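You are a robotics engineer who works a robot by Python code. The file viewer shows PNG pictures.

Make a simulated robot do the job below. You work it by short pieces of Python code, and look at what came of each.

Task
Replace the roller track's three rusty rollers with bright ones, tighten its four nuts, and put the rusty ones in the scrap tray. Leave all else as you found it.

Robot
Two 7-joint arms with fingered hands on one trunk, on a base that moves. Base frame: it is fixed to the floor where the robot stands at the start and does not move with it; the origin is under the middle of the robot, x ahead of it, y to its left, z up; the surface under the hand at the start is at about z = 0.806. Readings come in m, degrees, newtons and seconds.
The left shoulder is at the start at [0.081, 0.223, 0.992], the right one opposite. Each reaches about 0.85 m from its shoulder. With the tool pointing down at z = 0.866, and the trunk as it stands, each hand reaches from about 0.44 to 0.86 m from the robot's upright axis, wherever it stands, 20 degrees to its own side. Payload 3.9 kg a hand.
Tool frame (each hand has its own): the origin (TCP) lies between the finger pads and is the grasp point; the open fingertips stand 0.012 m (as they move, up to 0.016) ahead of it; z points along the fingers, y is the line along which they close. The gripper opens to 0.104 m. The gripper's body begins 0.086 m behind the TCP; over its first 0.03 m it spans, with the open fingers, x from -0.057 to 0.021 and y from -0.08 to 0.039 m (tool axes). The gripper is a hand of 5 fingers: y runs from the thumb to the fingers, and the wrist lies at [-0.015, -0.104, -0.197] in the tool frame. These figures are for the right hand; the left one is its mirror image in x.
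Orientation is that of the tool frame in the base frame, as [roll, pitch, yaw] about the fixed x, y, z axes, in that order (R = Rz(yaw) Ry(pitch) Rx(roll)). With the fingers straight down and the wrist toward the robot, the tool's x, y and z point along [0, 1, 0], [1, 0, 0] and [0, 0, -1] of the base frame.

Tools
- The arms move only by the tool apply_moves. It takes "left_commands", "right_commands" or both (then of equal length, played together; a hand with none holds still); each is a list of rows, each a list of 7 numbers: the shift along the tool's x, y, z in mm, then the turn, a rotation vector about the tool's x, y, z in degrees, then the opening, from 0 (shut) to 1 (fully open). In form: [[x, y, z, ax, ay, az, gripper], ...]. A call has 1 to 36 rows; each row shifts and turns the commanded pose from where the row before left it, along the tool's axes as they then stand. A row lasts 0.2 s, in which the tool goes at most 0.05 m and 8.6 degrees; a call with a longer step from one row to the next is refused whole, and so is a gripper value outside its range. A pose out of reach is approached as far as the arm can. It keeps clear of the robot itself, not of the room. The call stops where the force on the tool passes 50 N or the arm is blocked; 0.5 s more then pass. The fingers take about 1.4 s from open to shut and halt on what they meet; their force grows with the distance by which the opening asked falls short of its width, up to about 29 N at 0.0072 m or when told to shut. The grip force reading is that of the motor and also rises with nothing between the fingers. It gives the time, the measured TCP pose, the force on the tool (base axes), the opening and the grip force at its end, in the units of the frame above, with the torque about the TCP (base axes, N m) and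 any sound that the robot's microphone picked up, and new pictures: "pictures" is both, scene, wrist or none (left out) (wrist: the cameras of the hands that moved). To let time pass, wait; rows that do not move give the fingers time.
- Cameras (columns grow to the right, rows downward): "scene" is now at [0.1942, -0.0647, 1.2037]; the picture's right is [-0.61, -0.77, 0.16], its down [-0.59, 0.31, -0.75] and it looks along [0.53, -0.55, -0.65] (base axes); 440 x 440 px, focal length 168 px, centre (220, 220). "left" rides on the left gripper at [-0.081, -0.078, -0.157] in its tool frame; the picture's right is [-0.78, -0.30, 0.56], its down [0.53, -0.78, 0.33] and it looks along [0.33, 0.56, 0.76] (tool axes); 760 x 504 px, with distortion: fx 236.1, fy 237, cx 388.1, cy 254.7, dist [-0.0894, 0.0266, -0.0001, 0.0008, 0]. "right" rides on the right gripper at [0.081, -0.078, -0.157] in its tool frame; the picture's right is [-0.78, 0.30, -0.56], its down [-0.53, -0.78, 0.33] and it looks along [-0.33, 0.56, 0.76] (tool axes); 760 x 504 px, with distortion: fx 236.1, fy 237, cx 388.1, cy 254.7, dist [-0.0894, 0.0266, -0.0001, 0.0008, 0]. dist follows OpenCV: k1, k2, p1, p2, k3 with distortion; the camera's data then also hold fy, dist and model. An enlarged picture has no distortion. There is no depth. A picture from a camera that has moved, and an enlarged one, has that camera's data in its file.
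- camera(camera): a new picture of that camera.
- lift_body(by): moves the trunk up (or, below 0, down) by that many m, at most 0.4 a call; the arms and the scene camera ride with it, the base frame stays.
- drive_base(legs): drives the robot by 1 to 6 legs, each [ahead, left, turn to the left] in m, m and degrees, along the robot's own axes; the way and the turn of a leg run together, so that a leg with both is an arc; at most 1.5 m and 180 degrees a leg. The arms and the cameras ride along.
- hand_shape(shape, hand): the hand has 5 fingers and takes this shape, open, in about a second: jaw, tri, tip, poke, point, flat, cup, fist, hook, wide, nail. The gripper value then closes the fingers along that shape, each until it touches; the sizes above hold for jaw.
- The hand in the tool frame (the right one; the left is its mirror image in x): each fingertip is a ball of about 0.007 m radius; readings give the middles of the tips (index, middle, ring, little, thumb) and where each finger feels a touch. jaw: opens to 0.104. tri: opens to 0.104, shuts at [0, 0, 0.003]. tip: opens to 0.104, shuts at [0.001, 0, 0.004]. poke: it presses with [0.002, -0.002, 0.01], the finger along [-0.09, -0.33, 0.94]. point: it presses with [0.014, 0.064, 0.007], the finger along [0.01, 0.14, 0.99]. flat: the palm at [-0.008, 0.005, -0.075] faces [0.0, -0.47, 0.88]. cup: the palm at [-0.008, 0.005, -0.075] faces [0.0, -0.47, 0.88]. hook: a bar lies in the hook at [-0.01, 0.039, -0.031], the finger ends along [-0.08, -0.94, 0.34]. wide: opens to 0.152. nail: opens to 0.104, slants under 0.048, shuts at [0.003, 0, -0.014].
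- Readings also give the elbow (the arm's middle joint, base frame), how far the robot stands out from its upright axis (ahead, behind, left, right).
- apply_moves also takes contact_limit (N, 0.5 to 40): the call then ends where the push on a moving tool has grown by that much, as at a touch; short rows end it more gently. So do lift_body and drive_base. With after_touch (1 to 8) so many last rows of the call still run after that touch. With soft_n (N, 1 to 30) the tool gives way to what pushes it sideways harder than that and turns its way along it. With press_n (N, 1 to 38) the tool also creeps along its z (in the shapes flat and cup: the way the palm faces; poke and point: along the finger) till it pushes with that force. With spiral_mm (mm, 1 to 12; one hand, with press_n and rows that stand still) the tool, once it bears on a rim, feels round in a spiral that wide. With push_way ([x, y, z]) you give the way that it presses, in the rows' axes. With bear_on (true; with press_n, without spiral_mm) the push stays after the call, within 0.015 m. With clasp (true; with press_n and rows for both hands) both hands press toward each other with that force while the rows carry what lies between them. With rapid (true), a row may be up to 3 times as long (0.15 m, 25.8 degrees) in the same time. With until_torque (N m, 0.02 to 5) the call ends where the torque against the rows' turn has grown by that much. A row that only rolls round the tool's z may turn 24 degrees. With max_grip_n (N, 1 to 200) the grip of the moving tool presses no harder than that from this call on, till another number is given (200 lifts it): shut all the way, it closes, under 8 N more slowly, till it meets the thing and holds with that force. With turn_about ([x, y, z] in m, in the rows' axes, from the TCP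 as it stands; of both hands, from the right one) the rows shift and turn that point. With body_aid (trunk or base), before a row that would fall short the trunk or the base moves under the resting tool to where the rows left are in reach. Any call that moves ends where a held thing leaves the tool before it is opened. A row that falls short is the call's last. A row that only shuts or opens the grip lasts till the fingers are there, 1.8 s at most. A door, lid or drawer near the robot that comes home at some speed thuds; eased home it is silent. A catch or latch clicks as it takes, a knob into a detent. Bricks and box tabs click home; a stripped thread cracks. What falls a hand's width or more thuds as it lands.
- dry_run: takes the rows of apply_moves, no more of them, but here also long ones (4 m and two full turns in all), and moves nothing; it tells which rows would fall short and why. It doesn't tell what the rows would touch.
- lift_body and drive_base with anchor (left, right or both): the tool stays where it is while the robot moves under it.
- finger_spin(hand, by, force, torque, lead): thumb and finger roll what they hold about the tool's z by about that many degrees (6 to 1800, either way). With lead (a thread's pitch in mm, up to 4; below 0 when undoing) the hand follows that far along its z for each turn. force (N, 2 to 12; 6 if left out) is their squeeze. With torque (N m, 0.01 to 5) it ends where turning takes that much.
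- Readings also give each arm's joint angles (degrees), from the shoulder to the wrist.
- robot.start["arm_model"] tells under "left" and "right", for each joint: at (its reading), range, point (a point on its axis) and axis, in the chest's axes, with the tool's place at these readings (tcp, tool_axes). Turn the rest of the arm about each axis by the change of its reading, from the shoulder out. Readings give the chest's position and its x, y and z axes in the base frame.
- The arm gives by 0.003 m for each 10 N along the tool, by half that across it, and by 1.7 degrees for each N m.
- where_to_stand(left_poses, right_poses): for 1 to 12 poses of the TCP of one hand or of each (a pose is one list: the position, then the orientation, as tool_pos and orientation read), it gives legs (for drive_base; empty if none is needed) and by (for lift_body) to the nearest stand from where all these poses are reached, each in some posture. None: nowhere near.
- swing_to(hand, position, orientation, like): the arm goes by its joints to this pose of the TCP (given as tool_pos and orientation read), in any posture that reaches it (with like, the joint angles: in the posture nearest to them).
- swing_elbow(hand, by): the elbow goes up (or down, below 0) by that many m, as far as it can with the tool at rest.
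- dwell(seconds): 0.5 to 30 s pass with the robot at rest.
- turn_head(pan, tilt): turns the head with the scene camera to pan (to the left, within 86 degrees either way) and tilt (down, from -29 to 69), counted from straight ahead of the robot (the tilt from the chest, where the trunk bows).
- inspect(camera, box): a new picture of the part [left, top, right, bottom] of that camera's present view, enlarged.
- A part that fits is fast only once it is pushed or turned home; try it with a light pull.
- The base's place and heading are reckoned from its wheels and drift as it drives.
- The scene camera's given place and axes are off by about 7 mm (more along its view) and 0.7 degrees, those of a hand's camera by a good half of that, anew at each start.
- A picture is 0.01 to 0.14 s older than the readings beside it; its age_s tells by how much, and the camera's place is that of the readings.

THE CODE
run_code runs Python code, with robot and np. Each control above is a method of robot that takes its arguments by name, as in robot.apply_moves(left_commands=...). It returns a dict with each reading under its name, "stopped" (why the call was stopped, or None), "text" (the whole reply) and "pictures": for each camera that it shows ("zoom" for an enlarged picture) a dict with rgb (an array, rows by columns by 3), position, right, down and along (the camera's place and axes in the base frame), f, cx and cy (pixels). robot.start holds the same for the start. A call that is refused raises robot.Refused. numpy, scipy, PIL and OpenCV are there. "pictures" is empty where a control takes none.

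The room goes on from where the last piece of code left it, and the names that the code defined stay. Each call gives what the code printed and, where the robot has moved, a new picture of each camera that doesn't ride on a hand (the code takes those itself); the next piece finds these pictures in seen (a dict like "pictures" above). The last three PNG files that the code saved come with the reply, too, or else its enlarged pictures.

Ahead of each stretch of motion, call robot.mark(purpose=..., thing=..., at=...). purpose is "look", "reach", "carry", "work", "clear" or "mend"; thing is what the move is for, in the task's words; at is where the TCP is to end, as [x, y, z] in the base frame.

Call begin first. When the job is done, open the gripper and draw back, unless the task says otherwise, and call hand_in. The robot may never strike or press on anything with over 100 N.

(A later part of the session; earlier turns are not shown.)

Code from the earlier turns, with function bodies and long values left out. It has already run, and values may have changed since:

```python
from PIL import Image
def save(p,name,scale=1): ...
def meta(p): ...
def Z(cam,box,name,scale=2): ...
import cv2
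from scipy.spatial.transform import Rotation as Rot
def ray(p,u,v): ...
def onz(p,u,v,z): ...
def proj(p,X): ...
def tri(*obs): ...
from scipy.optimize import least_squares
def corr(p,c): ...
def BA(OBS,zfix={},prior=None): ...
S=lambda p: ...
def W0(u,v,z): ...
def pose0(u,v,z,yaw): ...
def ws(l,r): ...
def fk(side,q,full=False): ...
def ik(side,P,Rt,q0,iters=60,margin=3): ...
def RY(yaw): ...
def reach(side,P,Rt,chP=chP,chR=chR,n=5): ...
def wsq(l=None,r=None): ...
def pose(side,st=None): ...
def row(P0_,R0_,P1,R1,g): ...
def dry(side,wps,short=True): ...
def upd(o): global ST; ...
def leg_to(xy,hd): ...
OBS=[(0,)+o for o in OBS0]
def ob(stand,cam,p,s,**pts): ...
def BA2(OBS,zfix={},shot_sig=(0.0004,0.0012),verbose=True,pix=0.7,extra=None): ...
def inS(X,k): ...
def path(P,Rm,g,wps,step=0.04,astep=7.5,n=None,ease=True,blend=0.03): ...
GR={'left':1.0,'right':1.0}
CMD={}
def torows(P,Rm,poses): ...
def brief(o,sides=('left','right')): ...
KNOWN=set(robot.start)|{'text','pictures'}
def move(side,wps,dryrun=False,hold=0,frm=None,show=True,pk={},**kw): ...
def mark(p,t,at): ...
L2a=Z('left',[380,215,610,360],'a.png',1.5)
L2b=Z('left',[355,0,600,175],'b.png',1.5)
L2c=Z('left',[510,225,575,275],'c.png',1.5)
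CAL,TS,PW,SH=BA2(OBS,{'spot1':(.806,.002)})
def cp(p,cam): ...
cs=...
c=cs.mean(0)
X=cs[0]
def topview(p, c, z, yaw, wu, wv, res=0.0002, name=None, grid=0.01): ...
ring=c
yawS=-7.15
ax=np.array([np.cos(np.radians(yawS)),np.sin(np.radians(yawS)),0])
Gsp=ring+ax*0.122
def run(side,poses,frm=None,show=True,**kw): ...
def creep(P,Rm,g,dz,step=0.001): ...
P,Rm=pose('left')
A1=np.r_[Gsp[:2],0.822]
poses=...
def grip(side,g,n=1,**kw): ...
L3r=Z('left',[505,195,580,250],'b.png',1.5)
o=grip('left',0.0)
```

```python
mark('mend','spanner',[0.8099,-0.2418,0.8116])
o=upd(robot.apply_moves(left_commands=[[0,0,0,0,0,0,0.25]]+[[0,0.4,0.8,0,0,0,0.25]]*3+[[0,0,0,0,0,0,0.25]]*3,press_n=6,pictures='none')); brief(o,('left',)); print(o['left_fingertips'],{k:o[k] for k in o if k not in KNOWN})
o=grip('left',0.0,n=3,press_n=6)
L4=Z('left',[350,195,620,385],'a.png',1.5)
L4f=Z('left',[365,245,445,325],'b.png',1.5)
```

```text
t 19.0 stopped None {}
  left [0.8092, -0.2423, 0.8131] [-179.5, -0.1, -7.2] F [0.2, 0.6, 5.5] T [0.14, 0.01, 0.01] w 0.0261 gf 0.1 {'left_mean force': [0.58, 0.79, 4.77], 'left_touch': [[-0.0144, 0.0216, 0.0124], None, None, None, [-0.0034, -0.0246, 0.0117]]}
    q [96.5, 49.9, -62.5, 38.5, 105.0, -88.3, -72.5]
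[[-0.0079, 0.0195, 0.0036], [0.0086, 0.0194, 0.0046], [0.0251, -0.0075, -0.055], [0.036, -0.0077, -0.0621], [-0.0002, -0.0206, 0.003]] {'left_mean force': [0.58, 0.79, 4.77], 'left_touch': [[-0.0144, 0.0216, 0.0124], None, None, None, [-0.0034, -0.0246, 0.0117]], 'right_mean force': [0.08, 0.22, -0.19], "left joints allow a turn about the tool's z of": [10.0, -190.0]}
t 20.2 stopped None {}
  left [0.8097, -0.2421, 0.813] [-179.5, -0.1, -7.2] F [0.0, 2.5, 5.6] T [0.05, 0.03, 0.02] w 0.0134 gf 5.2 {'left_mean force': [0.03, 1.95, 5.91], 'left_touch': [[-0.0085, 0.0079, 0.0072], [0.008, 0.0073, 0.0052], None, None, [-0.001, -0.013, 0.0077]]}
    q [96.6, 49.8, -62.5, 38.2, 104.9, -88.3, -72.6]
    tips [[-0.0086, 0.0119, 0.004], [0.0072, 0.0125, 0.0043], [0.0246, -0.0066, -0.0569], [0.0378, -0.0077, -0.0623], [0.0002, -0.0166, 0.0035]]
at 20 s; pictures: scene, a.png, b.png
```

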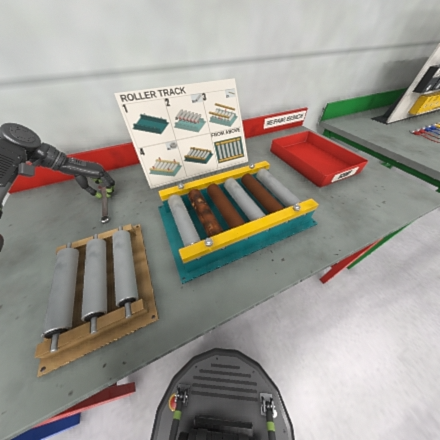

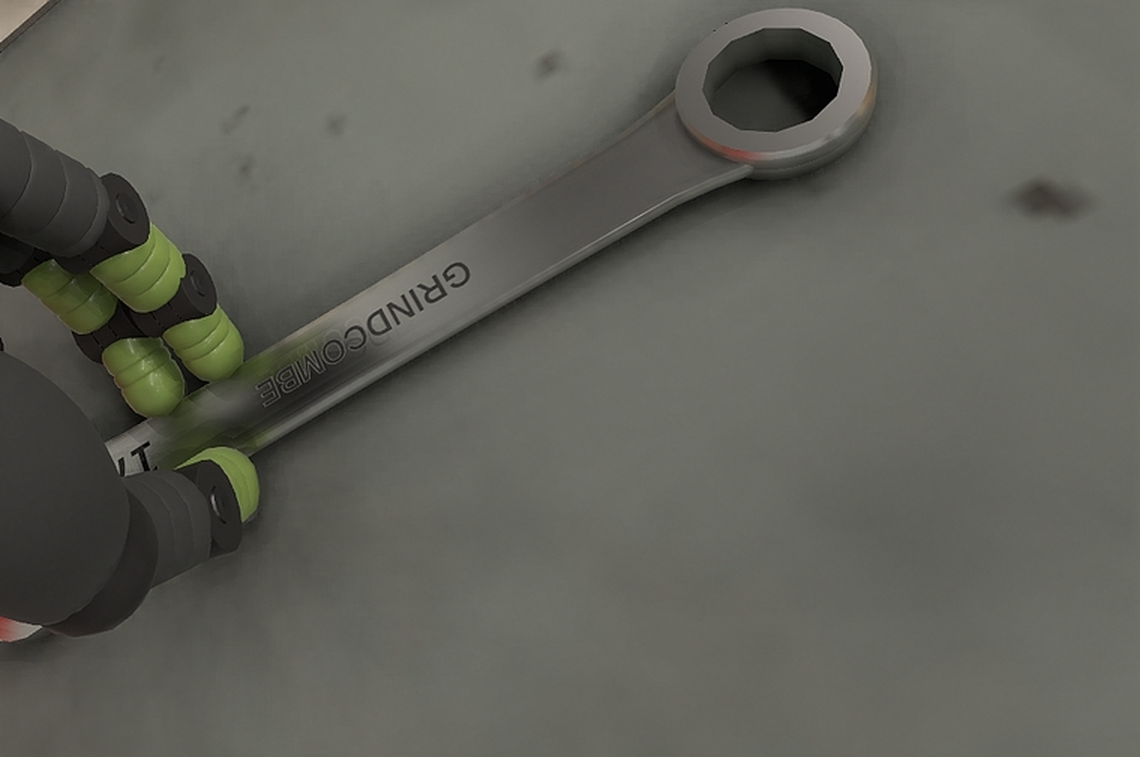

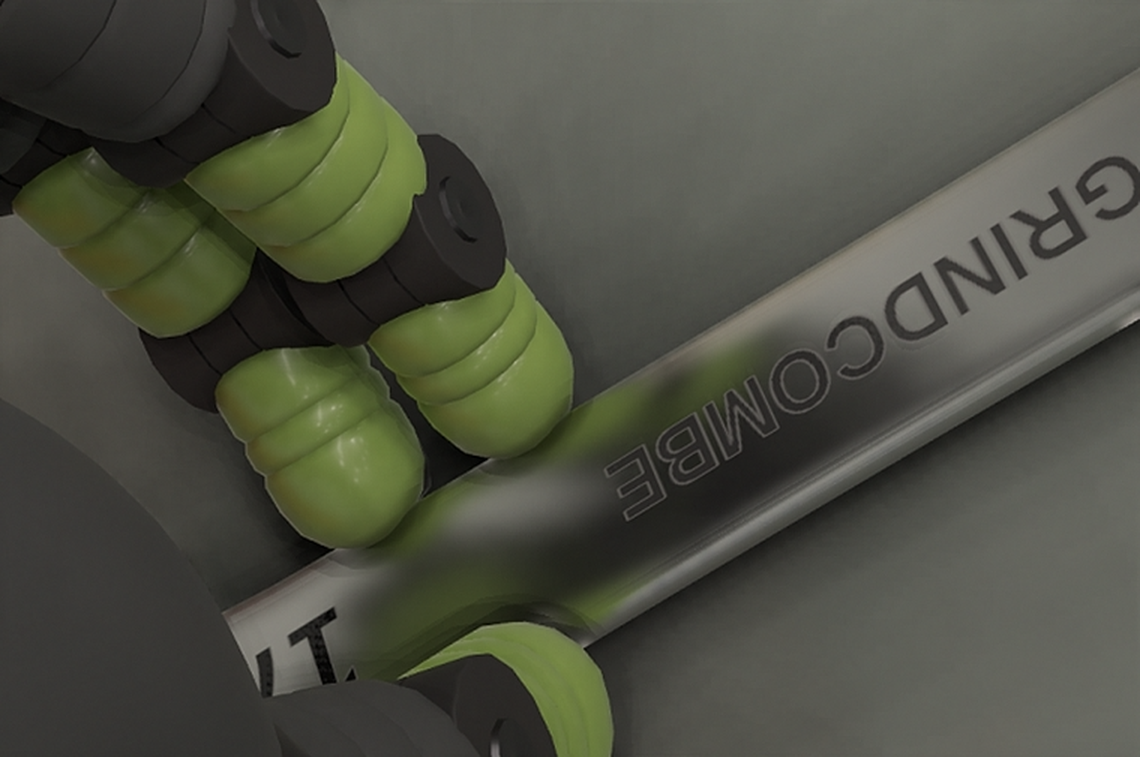

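```python
mark('mend','spanner',[0.8097,-0.2418,0.822])
o=upd(robot.apply_moves(left_commands=[[0,0,-1,0,0,0,0.25],[0,0,-4,0,0,0,0.35],[0,0,-5,0,0,0,0.45]],pictures='none')); GR['left']=0.45; brief(o,('left',))
o=upd(robot.hand_shape(shape='nail',hand='left')); GR['left']=1.0; print(o['left_fingertips'],o['left_grip_width'])
P,Rm=pose('left'); A1=np.r_[Gsp[:2]+[0,0.0000],0.8175]
o=run('left',path(P,Rm,1.0,[(A1,RY(yawS),0.28)],n=6)+[(A1,RY(yawS),0.28)])
L4=Z('left',[350,195,620,385],'a.png',1.5)
S2=Z('scene',[75,160,135,230],'b.png',2)
```

```text
t 22.1 stopped None {}
  left [0.8086, -0.2418, 0.819] [-179.8, -0.1, -7.2] F [-0.1, 0.5, -0.6] T [0.0, -0.01, -0.01] w 0.0485 gf 0.0 {}
    q [97.4, 49.8, -62.2, 38.2, 104.5, -89.1, -72.1]
[[0.0, 0.0574, 0.0031], [0.01, -0.0033, -0.0422], [0.0251, -0.0076, -0.0563], [0.0365, -0.008, -0.062], [0.0004, -0.0591, 0.0016]] 0.097
t 27.6 stopped None {}
  left [0.8122, -0.2432, 0.8183] [179.9, 0.2, -7.1] F [0.7, 0.7, -0.1] T [-0.02, 0.0, -0.01] w 0.0298 gf 0.1 {}
    q [97.4, 49.4, -62.0, 37.1, 104.8, -89.3, -72.7]
    err mm [ 2.6477 -0.9645  0.8   ] deg [-0.0744  0.2109  0.0502] {"left joints allow a turn about the tool's z of": [10.0, -190.0]}
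    tips [[-0.0019, 0.0215, -0.0132], [0.0089, -0.0042, -0.0471], [0.0254, -0.0066, -0.0553], [0.0367, -0.0076, -0.0624], [-0.0006, -0.0229, -0.0156]]
at 28 s; pictures: scene, a.png, b.png
```

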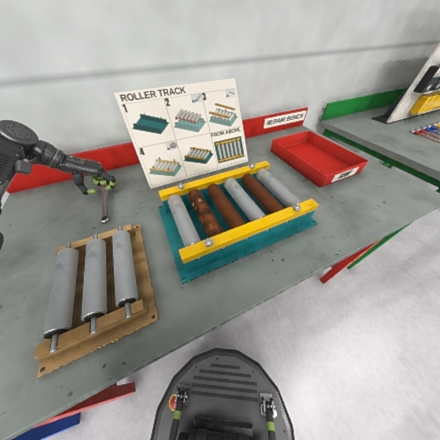

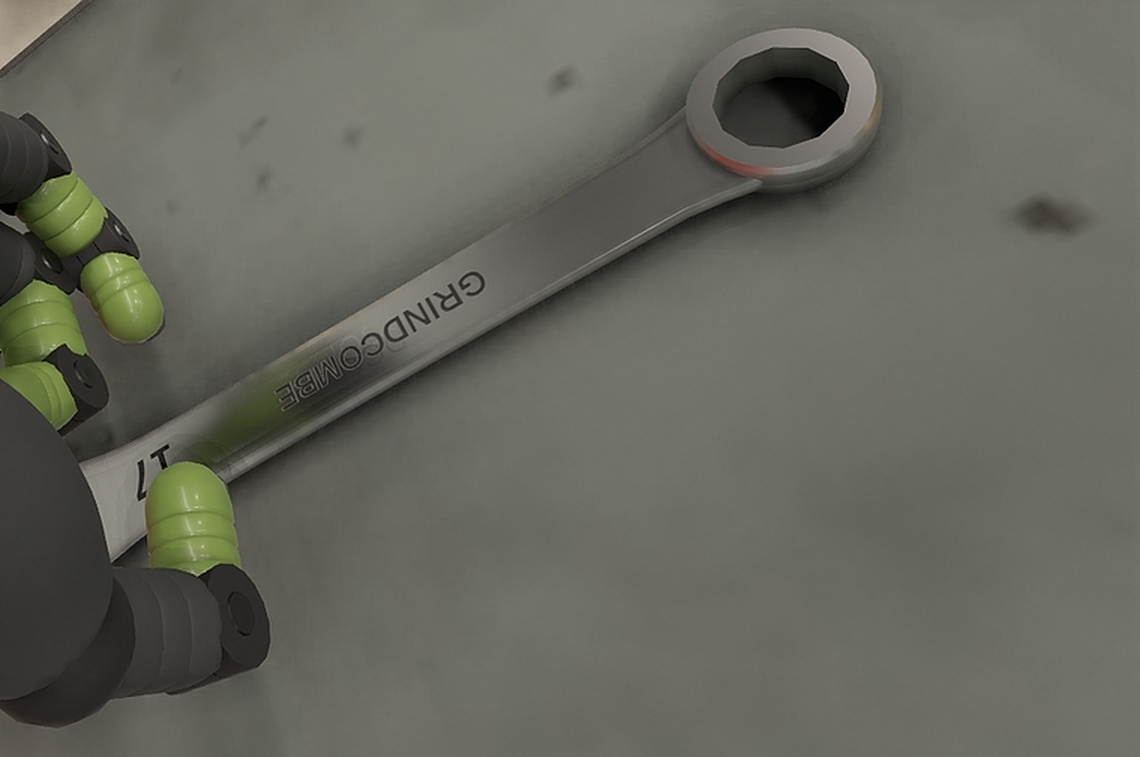

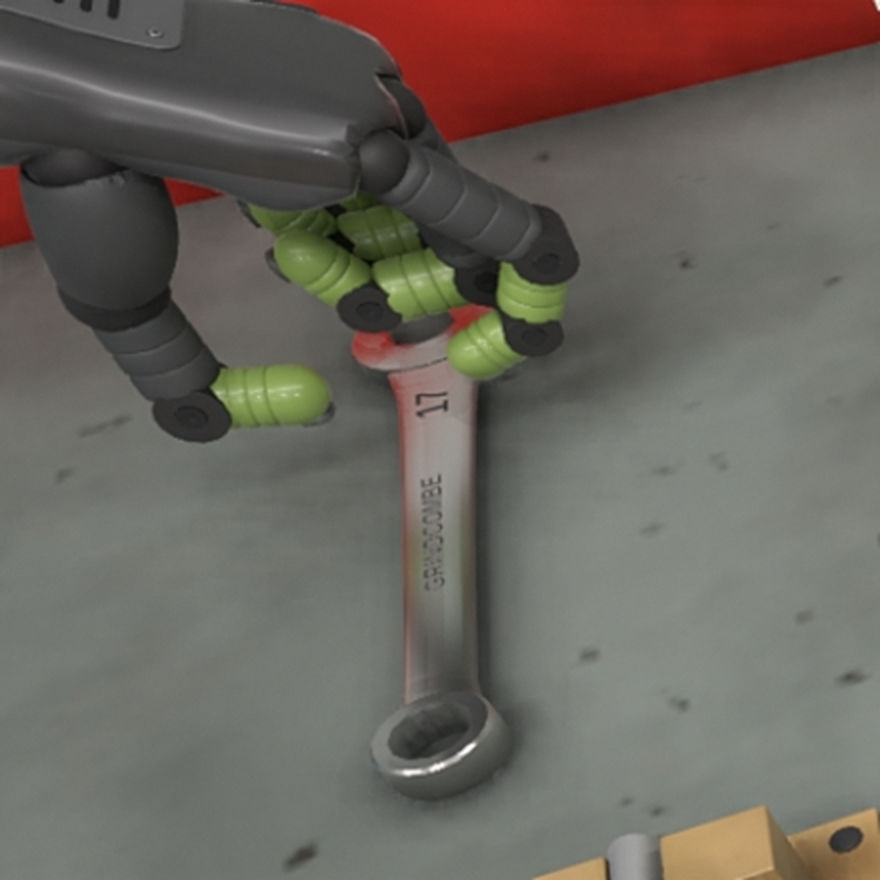

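```python
mark('reach','spanner',[0.8097,-0.2422,0.796])
P,Rm=pose('left'); A1=np.r_[0.8097,-0.2424,0.803]
poses=path(P,Rm,0.28,[(A1,RY(yawS),0.28)],step=0.005,ease=False)+creep(A1,RY(yawS),0.28,-0.014)
o=run('left',poses,contact_limit=2.0)
S2=Z('scene',[80,170,125,215],'b.png',2)
```

```text
t 31.5 stopped stopped in row 17 (left hand): the force on the tool changed by as much as was asked; the commanded pose now lies on the row's line, as far along as the tool got {}
  left [0.8084, -0.2425, 0.7927] [-179.8, -0.4, -7.2] F [-0.2, 0.4, 0.8] T [-0.07, 0.03, -0.01] w 0.0305 gf 0.0 {'left_touch': [[-0.0056, 0.0183, -0.0073], None, None, None, None]}
    q [93.5, 50.6, -61.0, 40.2, 105.0, -86.3, -72.9]
    err mm [-1.3 -0.1  3.7] deg [ 0.1485 -0.4218 -0.0493] {'left_touch': [[-0.0056, 0.0183, -0.0073], None, None, None, None], "left joints allow a turn about the tool's z of": [10.0, -190.0], 'stopped in row 17 (left hand)': "the force on the tool changed by as much as was asked; the commanded pose now lies on the row's line, as far along as the tool got"}
    tips [[-0.0022, 0.0216, -0.0139], [0.0089, -0.0042, -0.0471], [0.0254, -0.0066, -0.0553], [0.0367, -0.0076, -0.0624], [-0.0006, -0.0229, -0.0156]]
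at 31 s; pictures: scene, b.png
```

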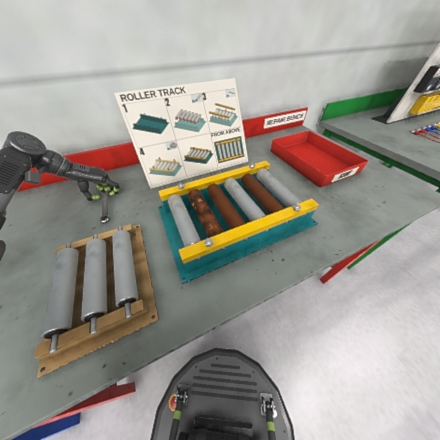

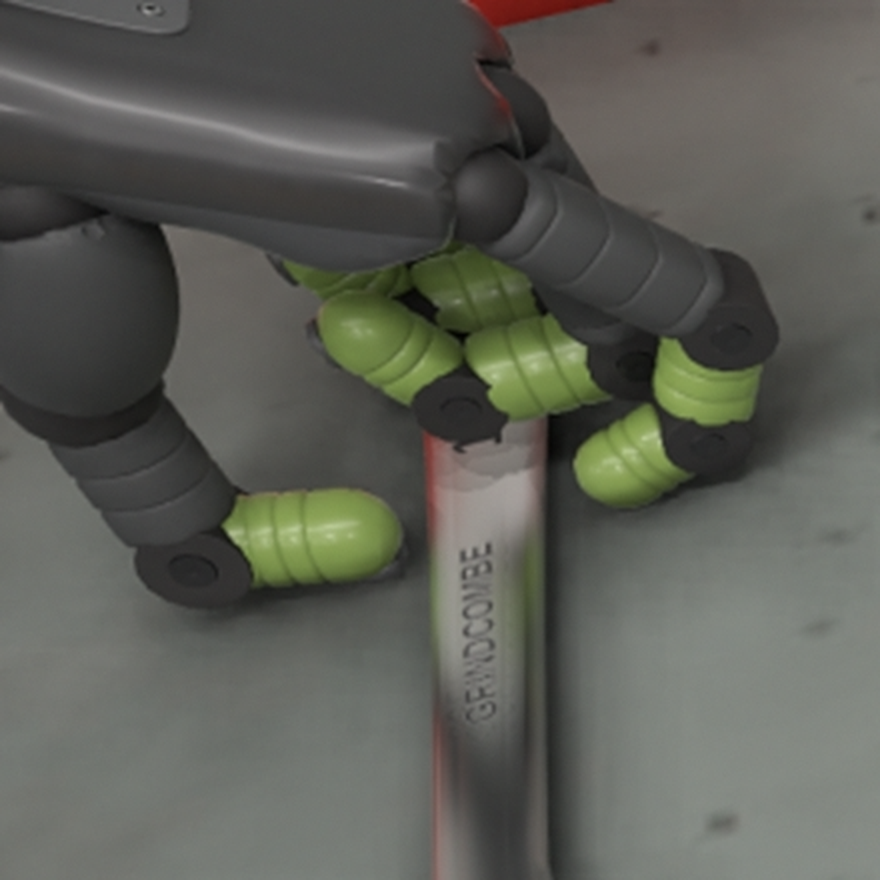

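```python
o=upd(robot.apply_moves(left_commands=[[0,0,0,0,0,0,0.28]]*3+[[0,0,0,0,0,0,0.0]]*2,press_n=3,max_grip_n=5,pictures='none')); GR['left']=0; brief(o,('left',)); print(o['left_fingertips'])
S2=Z('scene',[80,170,125,215],'b.png',2)
L4=Z('left',[350,195,620,385],'a.png',1.5)
```

```text
t 33.4 stopped None {}
  left [0.8078, -0.2424, 0.7928] [-179.8, -0.4, -7.2] F [-0.3, 0.3, 2.8] T [0.01, 0.02, 0.01] w 0.0156 gf 5.6 {'left_mean force': [0.25, -0.52, 2.42], 'left_touch': [[-0.004, 0.0086, -0.0122], None, None, None, [-0.0028, -0.0119, -0.0127]]}
    q [93.4, 50.6, -61.0, 40.1, 104.9, -86.3, -73.0]
[[-0.004, 0.0121, -0.0152], [0.0095, -0.0044, -0.0502], [0.0254, -0.0068, -0.0586], [0.0357, -0.0089, -0.064], [-0.0024, -0.0167, -0.0148]]
at 33 s; pictures: scene, b.png, a.png
```

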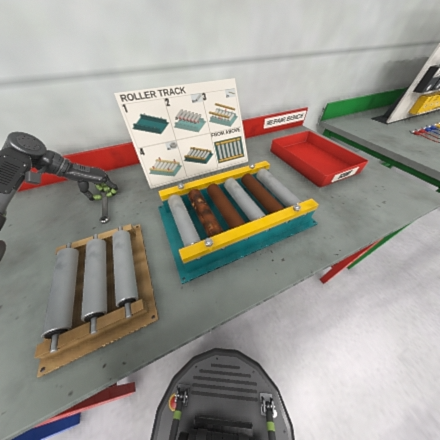

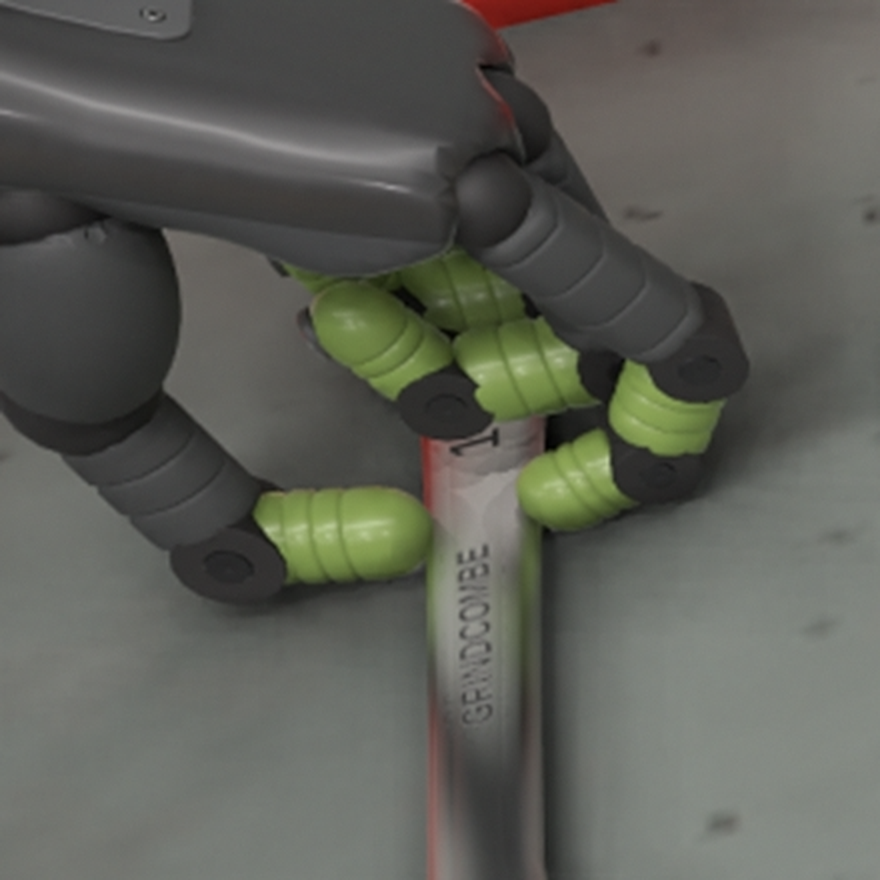

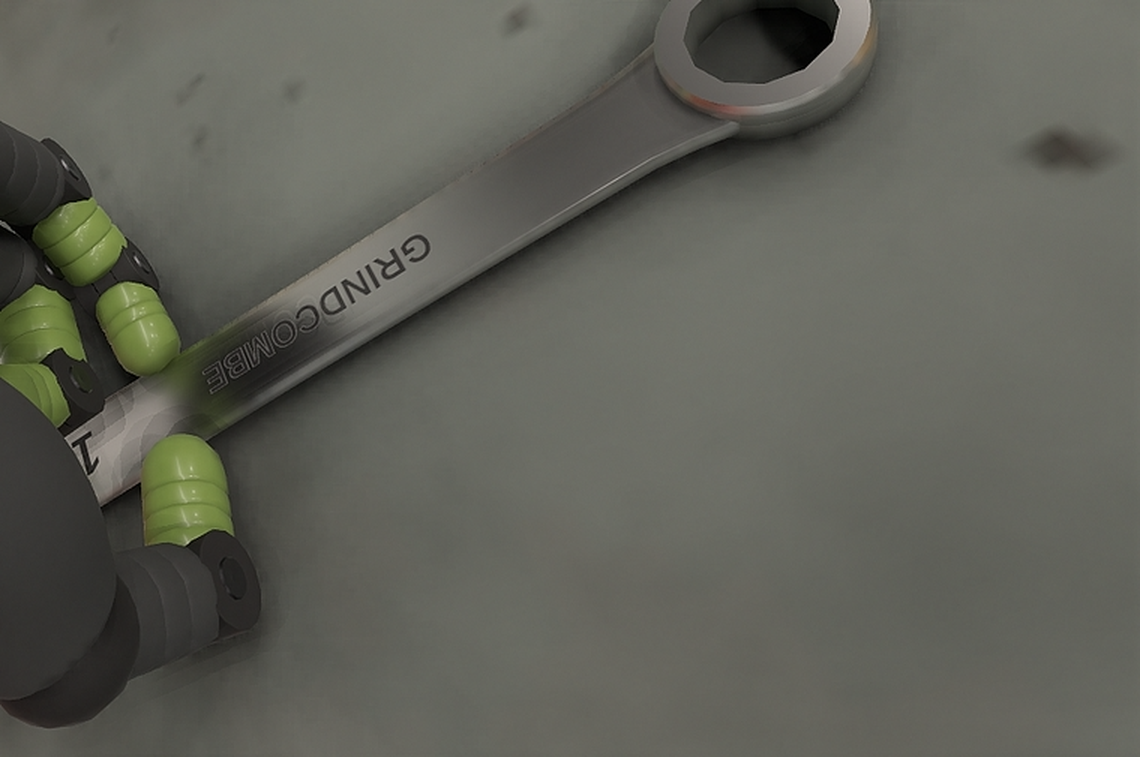

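```python
o=grip('left',0.0,n=4,max_grip_n=200)
L4=Z('left',[350,185,620,375],'a.png',1.5)
```

```text
t 34.8 stopped None {}
  left [0.8083, -0.2437, 0.7948] [-179.9, -0.4, -7.3] F [-1.7, -0.6, 5.7] T [0.05, 0.02, -0.04] w 0.0101 gf 5.0 {'left_mean force': [-0.21, 1.08, 4.36], 'left_touch': [[-0.0013, 0.0076, -0.0106], None, None, None, [-0.0006, -0.0101, -0.0096]]}
    q [93.5, 50.7, -61.0, 40.3, 104.9, -86.5, -72.9]
    tips [[-0.0023, 0.0115, -0.0134], [0.0089, -0.0023, -0.0527], [0.0255, -0.006, -0.0604], [0.0351, -0.0073, -0.0663], [-0.0021, -0.0151, -0.0153]]
at 35 s; pictures: scene, a.png
```

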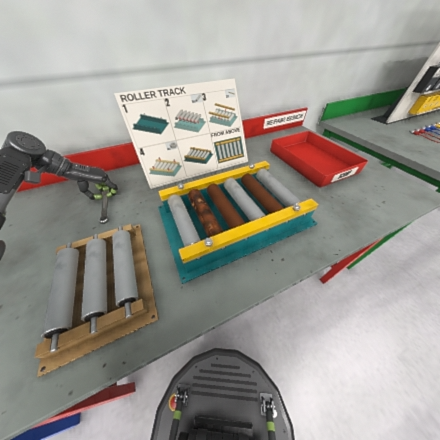

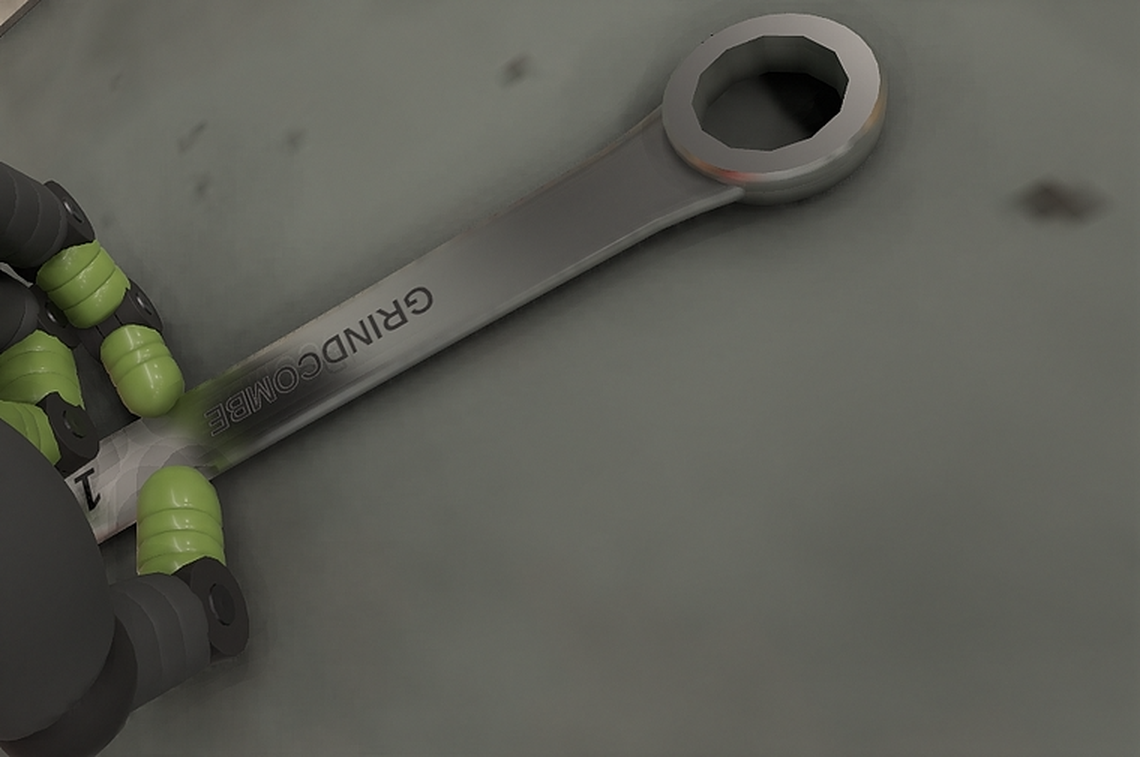

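```python
mark('carry','spanner',[0.8083,-0.2437,0.806])
o=upd(robot.apply_moves(left_commands=[[0,0,-4,0,0,0,0],[0,0,-8,0,0,0,0],[0,0,0,0,0,0,0],[0,0,0,0,0,0,0]],pictures='none')); brief(o,('left',)); print(o['left_fingertips'])
L4=Z('left',[350,185,620,375],'a.png',1.5)
S2=Z('scene',[75,160,135,230],'b.png',2)
```

```text
t 36.1 stopped None {}
  left [0.8087, -0.2422, 0.803] [-179.8, -0.4, -7.2] F [-0.9, -0.3, -1.3] T [0.02, -0.03, 0.0] w 0.01 gf 11.0 {'left_mean force': [0.13, 0.03, -0.98], 'left_touch': [[-0.0021, 0.0062, -0.0103], None, None, None, [-0.0043, -0.0108, -0.0085]]}
    q [94.5, 50.8, -60.7, 40.5, 104.5, -87.3, -72.2]
[[-0.0051, 0.0104, -0.0131], [0.0092, -0.0031, -0.0518], [0.025, -0.0056, -0.0597], [0.037, -0.0075, -0.0651], [-0.0049, -0.0159, -0.014]]
at 36 s; pictures: scene, a.png, b.png
```

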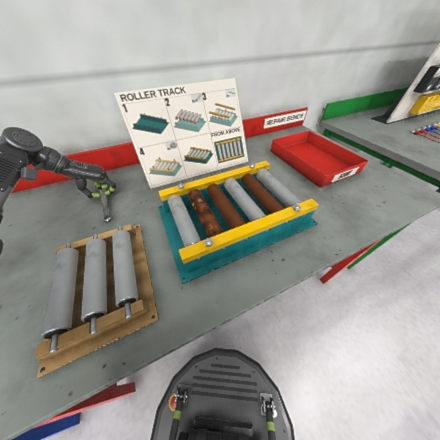

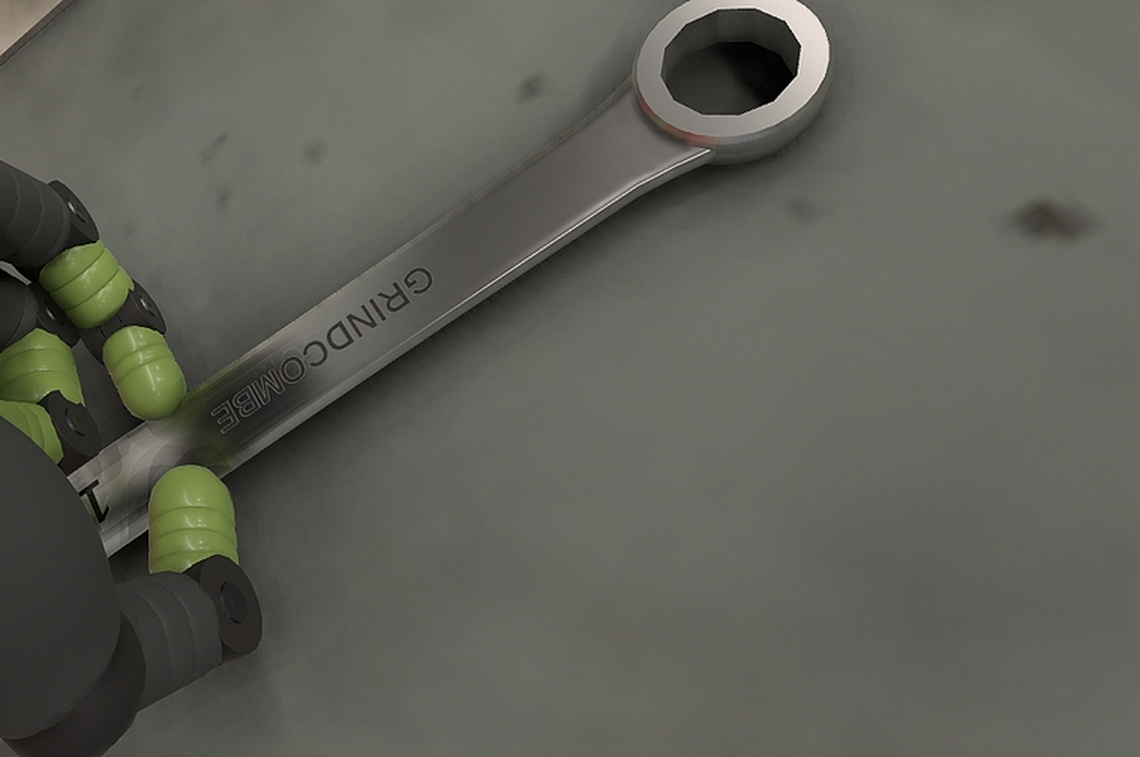

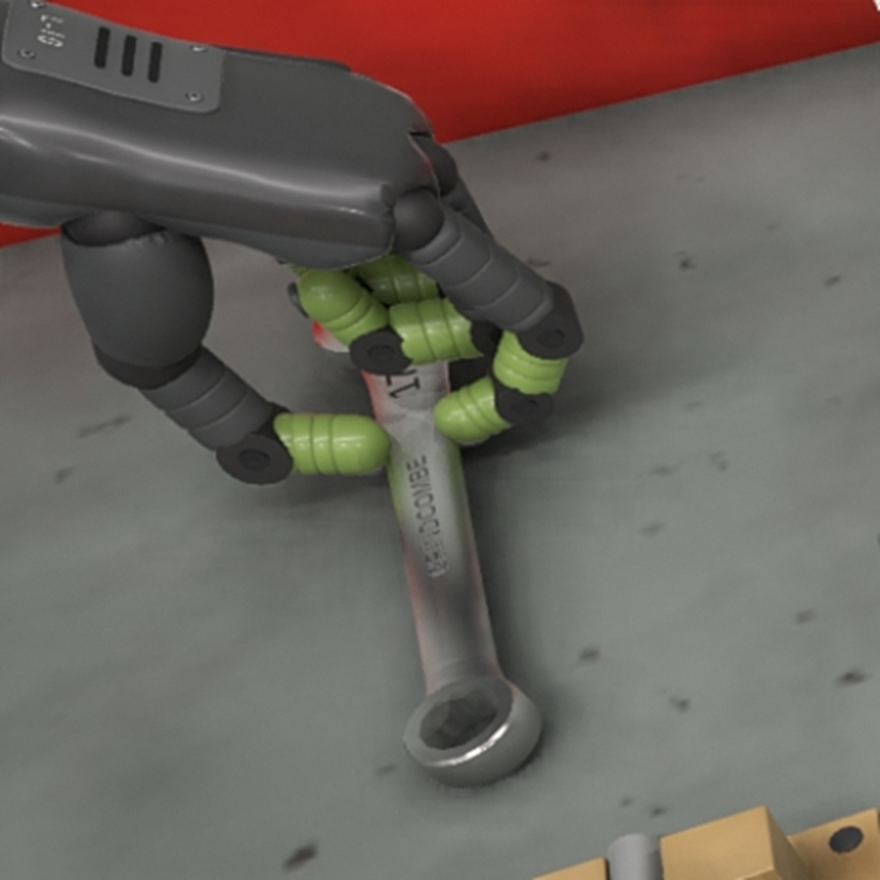

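```python
L4r=Z('left',[495,178,570,235],'a.png',1.5)
S2r=Z('scene',[90,198,125,233],'b.png',2)
R2=robot.camera(camera='right')['pictures']['right']; save(R2,'c.png',1.5)
```

```text
at 36 s; pictures: a.png, b.png, c.png
```

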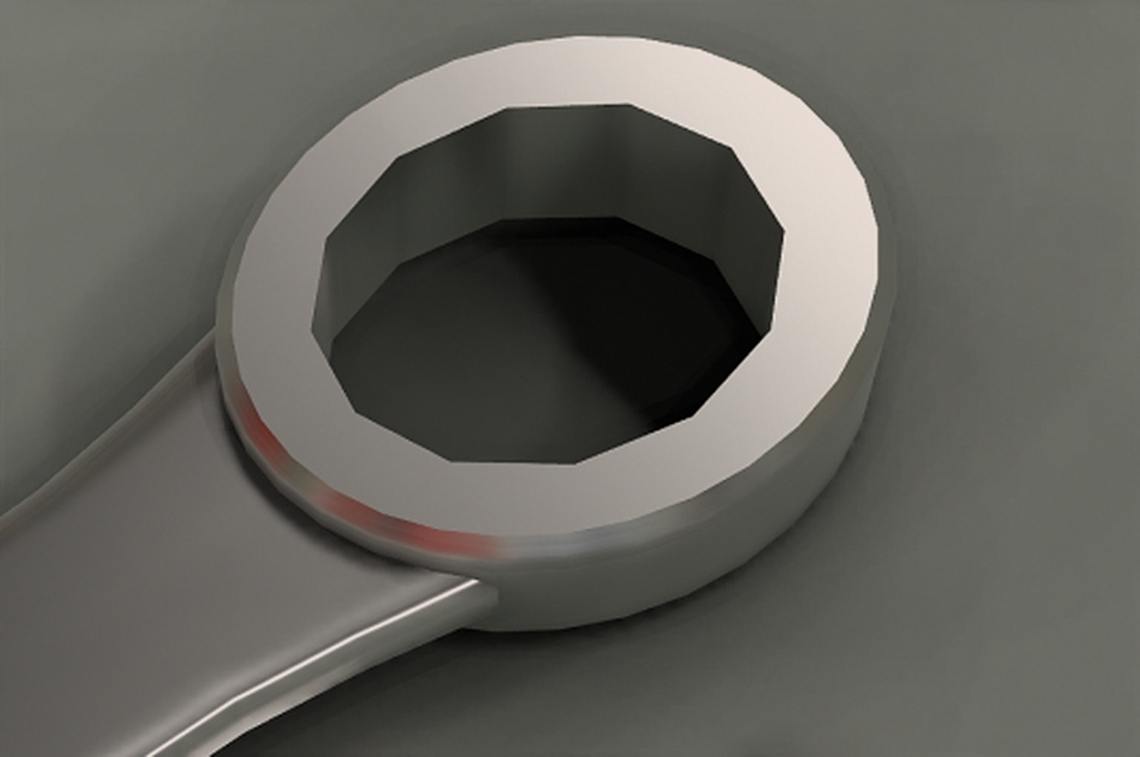

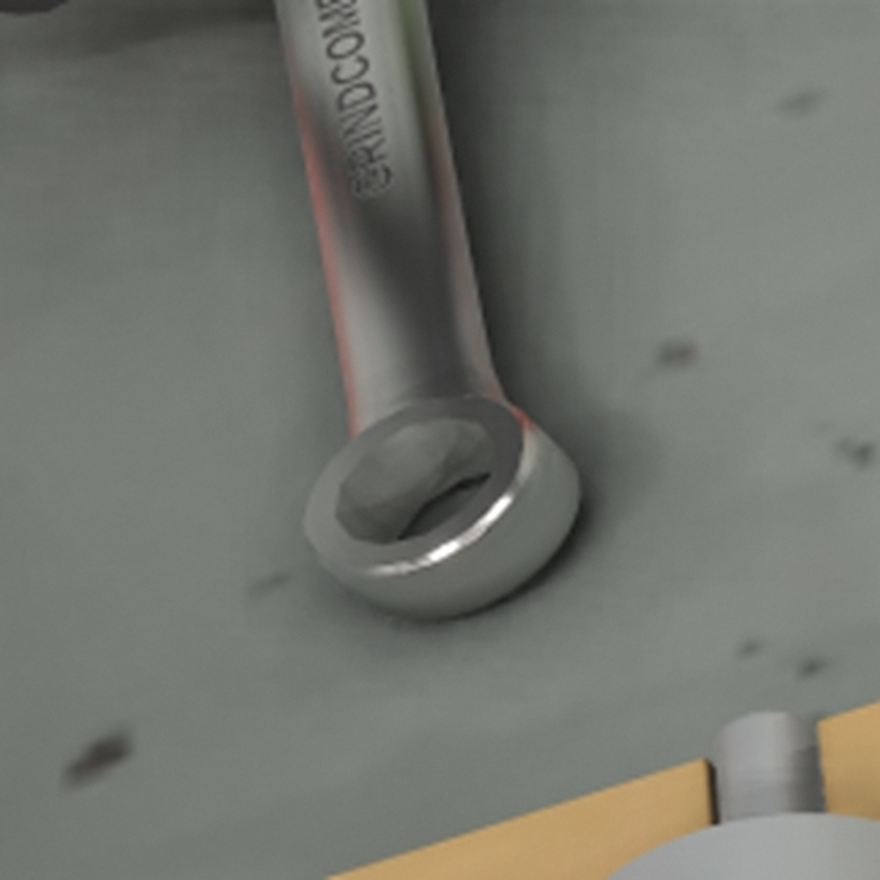

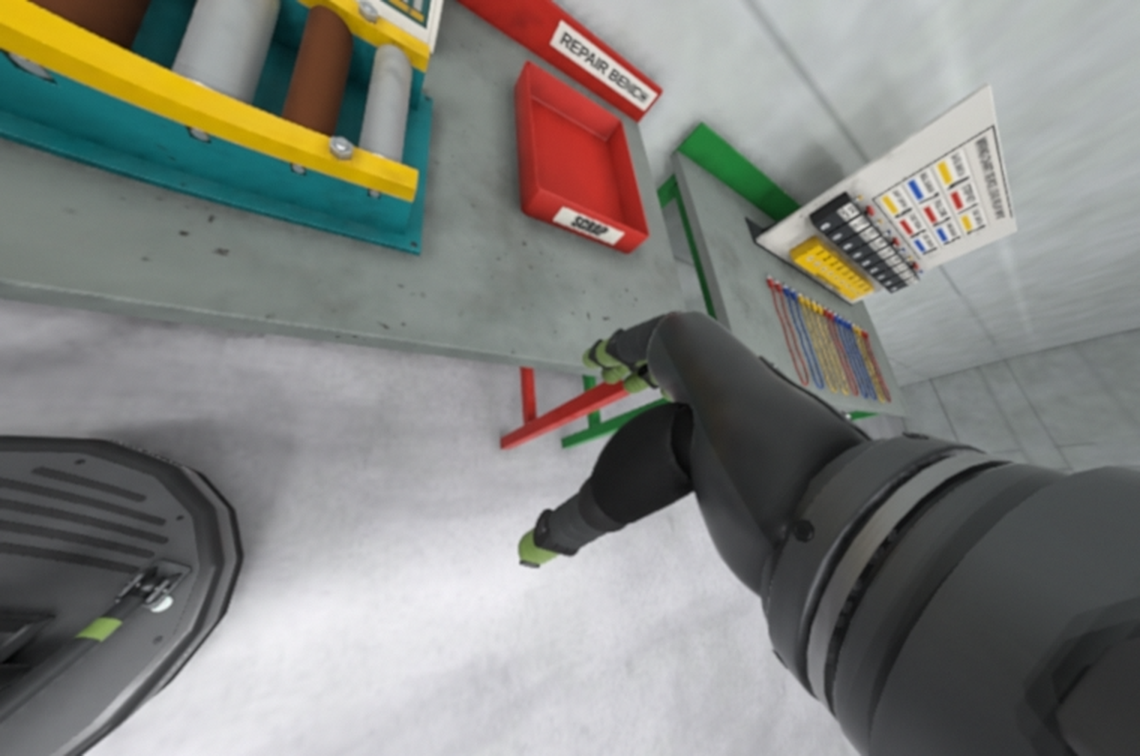

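```python
RR=0.00982; RT=0.011
def ringpts(top,bot):
    X=[];U=[]
    for k,uv in top.items(): X.append([RR*np.cos(np.radians(k)),RR*np.sin(np.radians(k)),0]);U.append(uv)
    for k,uv in bot.items(): X.append([RR*np.cos(np.radians(k)),RR*np.sin(np.radians(k)),-RT]);U.append(uv)
    return np.array(X),np.array(U,float)
def pnp(views,t0,yaw0):
    def res(x): return np.concatenate([(proj(p,Rot.from_euler('xyz',x[3:]).apply(X)+x[:3])-U/s).ravel() for p,s,X,U in views])
    s=least_squares(res,np.r_[t0,0,0,np.radians(yaw0)],x_scale=[1e-3]*3+[1e-2]*3)
    print('  pnp',s.x[:3],'rpy',np.degrees(s.x[3:]),'rms',np.sqrt(np.mean(s.fun**2)).round(2)); return s.x[:3],Rot.from_euler('xyz',s.x[3:]).as_matrix()
K12=range(0,360,30)
X,U=ringpts(dict(zip(K12,[(375,464),(455,519),(563,535),(671,504),(744,436),(763,349),(724,269),(637,218),(529,208),(429,241),(361,305),(342,387)])),{240:(541,281),210:(644,290),270:(443,312)})
_=pnp([(cp(L2c,'left'),1.5,X,U)],ring,-7)
X,U=ringpts(dict(zip(K12,[(321,367),(413,424),(537,433),(663,390),(750,306),(773,207),(727,121),(627,71),(502,71),(387,116),(308,194),(284,286)])),{240:(519,180),210:(637,183),180:(731,231),270:(408,219)})
_=pnp([(cp(L3r,'left'),1.5,X,U)],ring,-7)
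X,U=ringpts(dict(zip(K12,[(356,412),(450,461),(575,464),(693,416),(771,329),(784,231),(732,148),(629,103),(508,108),(397,158),(326,238),(311,330)])),{180:(714,261),210:(616,216),240:(501,220),270:(398,265)})
t,Rs=pnp([(cp(L4r,'left'),1.5,X,U)],ring,-7)
print('ring low point z',min((t+Rs@[0.014*np.cos(a),0.014*np.sin(a),-RT])[2] for a in np.linspace(0,6.28,30)))
print('shank at grip',t+Rs@[0.118,0,-RT/2])
```

```text
pnp [ 0.6883 -0.2274  0.8114] rpy [ 0.1891  0.0958 -7.0613] rms 0.39
  pnp [ 0.6876 -0.228   0.8118] rpy [ 0.0473  0.4935 -7.2753] rms 0.46
  pnp [ 0.6879 -0.2344  0.8124] rpy [-6.3361 -2.9504 -2.4768] rms 0.41
ring low point z 0.7997821809520761
shank at grip [ 0.8059 -0.2401  0.813 ]
at 36 s; pictures: none, as the robot has not moved
```

```python
mark('carry','spanner',[0.8087,-0.2422,0.819])
o=upd(robot.apply_moves(left_commands=[[0,0,-4,0,0,0,0],[0,0,-8,0,0,0,0],[0,0,-4,0,0,0,0],[0,0,0,0,0,0,0],[0,0,0,0,0,0,0],[0,0,0,0,0,0,0]],pictures='none')); brief(o,('left',)); print(o['left_fingertips'])
L4=Z('left',[350,185,620,375],'a.png',1.5)
L4r=Z('left',[490,178,575,245],'c.png',1.5)
S2=Z('scene',[75,160,135,230],'b.png',2)
```

```text
t 37.5 stopped None {}
  left [0.8078, -0.2425, 0.8185] [-179.8, -0.4, -7.2] F [-0.3, -0.1, -1.2] T [0.01, 0.03, 0.01] w 0.0093 gf 5.5 {'left_mean force': [-0.22, 0.1, -1.24], 'left_touch': [[-0.0027, 0.0059, -0.0113], None, None, None, [-0.0042, -0.012, -0.007]]}
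    q [96.2, 50.6, -60.4, 40.4, 103.8, -88.8, -71.3]
[[-0.0039, 0.0109, -0.0141], [0.0083, -0.0038, -0.0517], [0.025, -0.0056, -0.0597], [0.0356, -0.0071, -0.0645], [-0.003, -0.0161, -0.0127]]
at 38 s; pictures: scene, a.png, c.png, b.png
```

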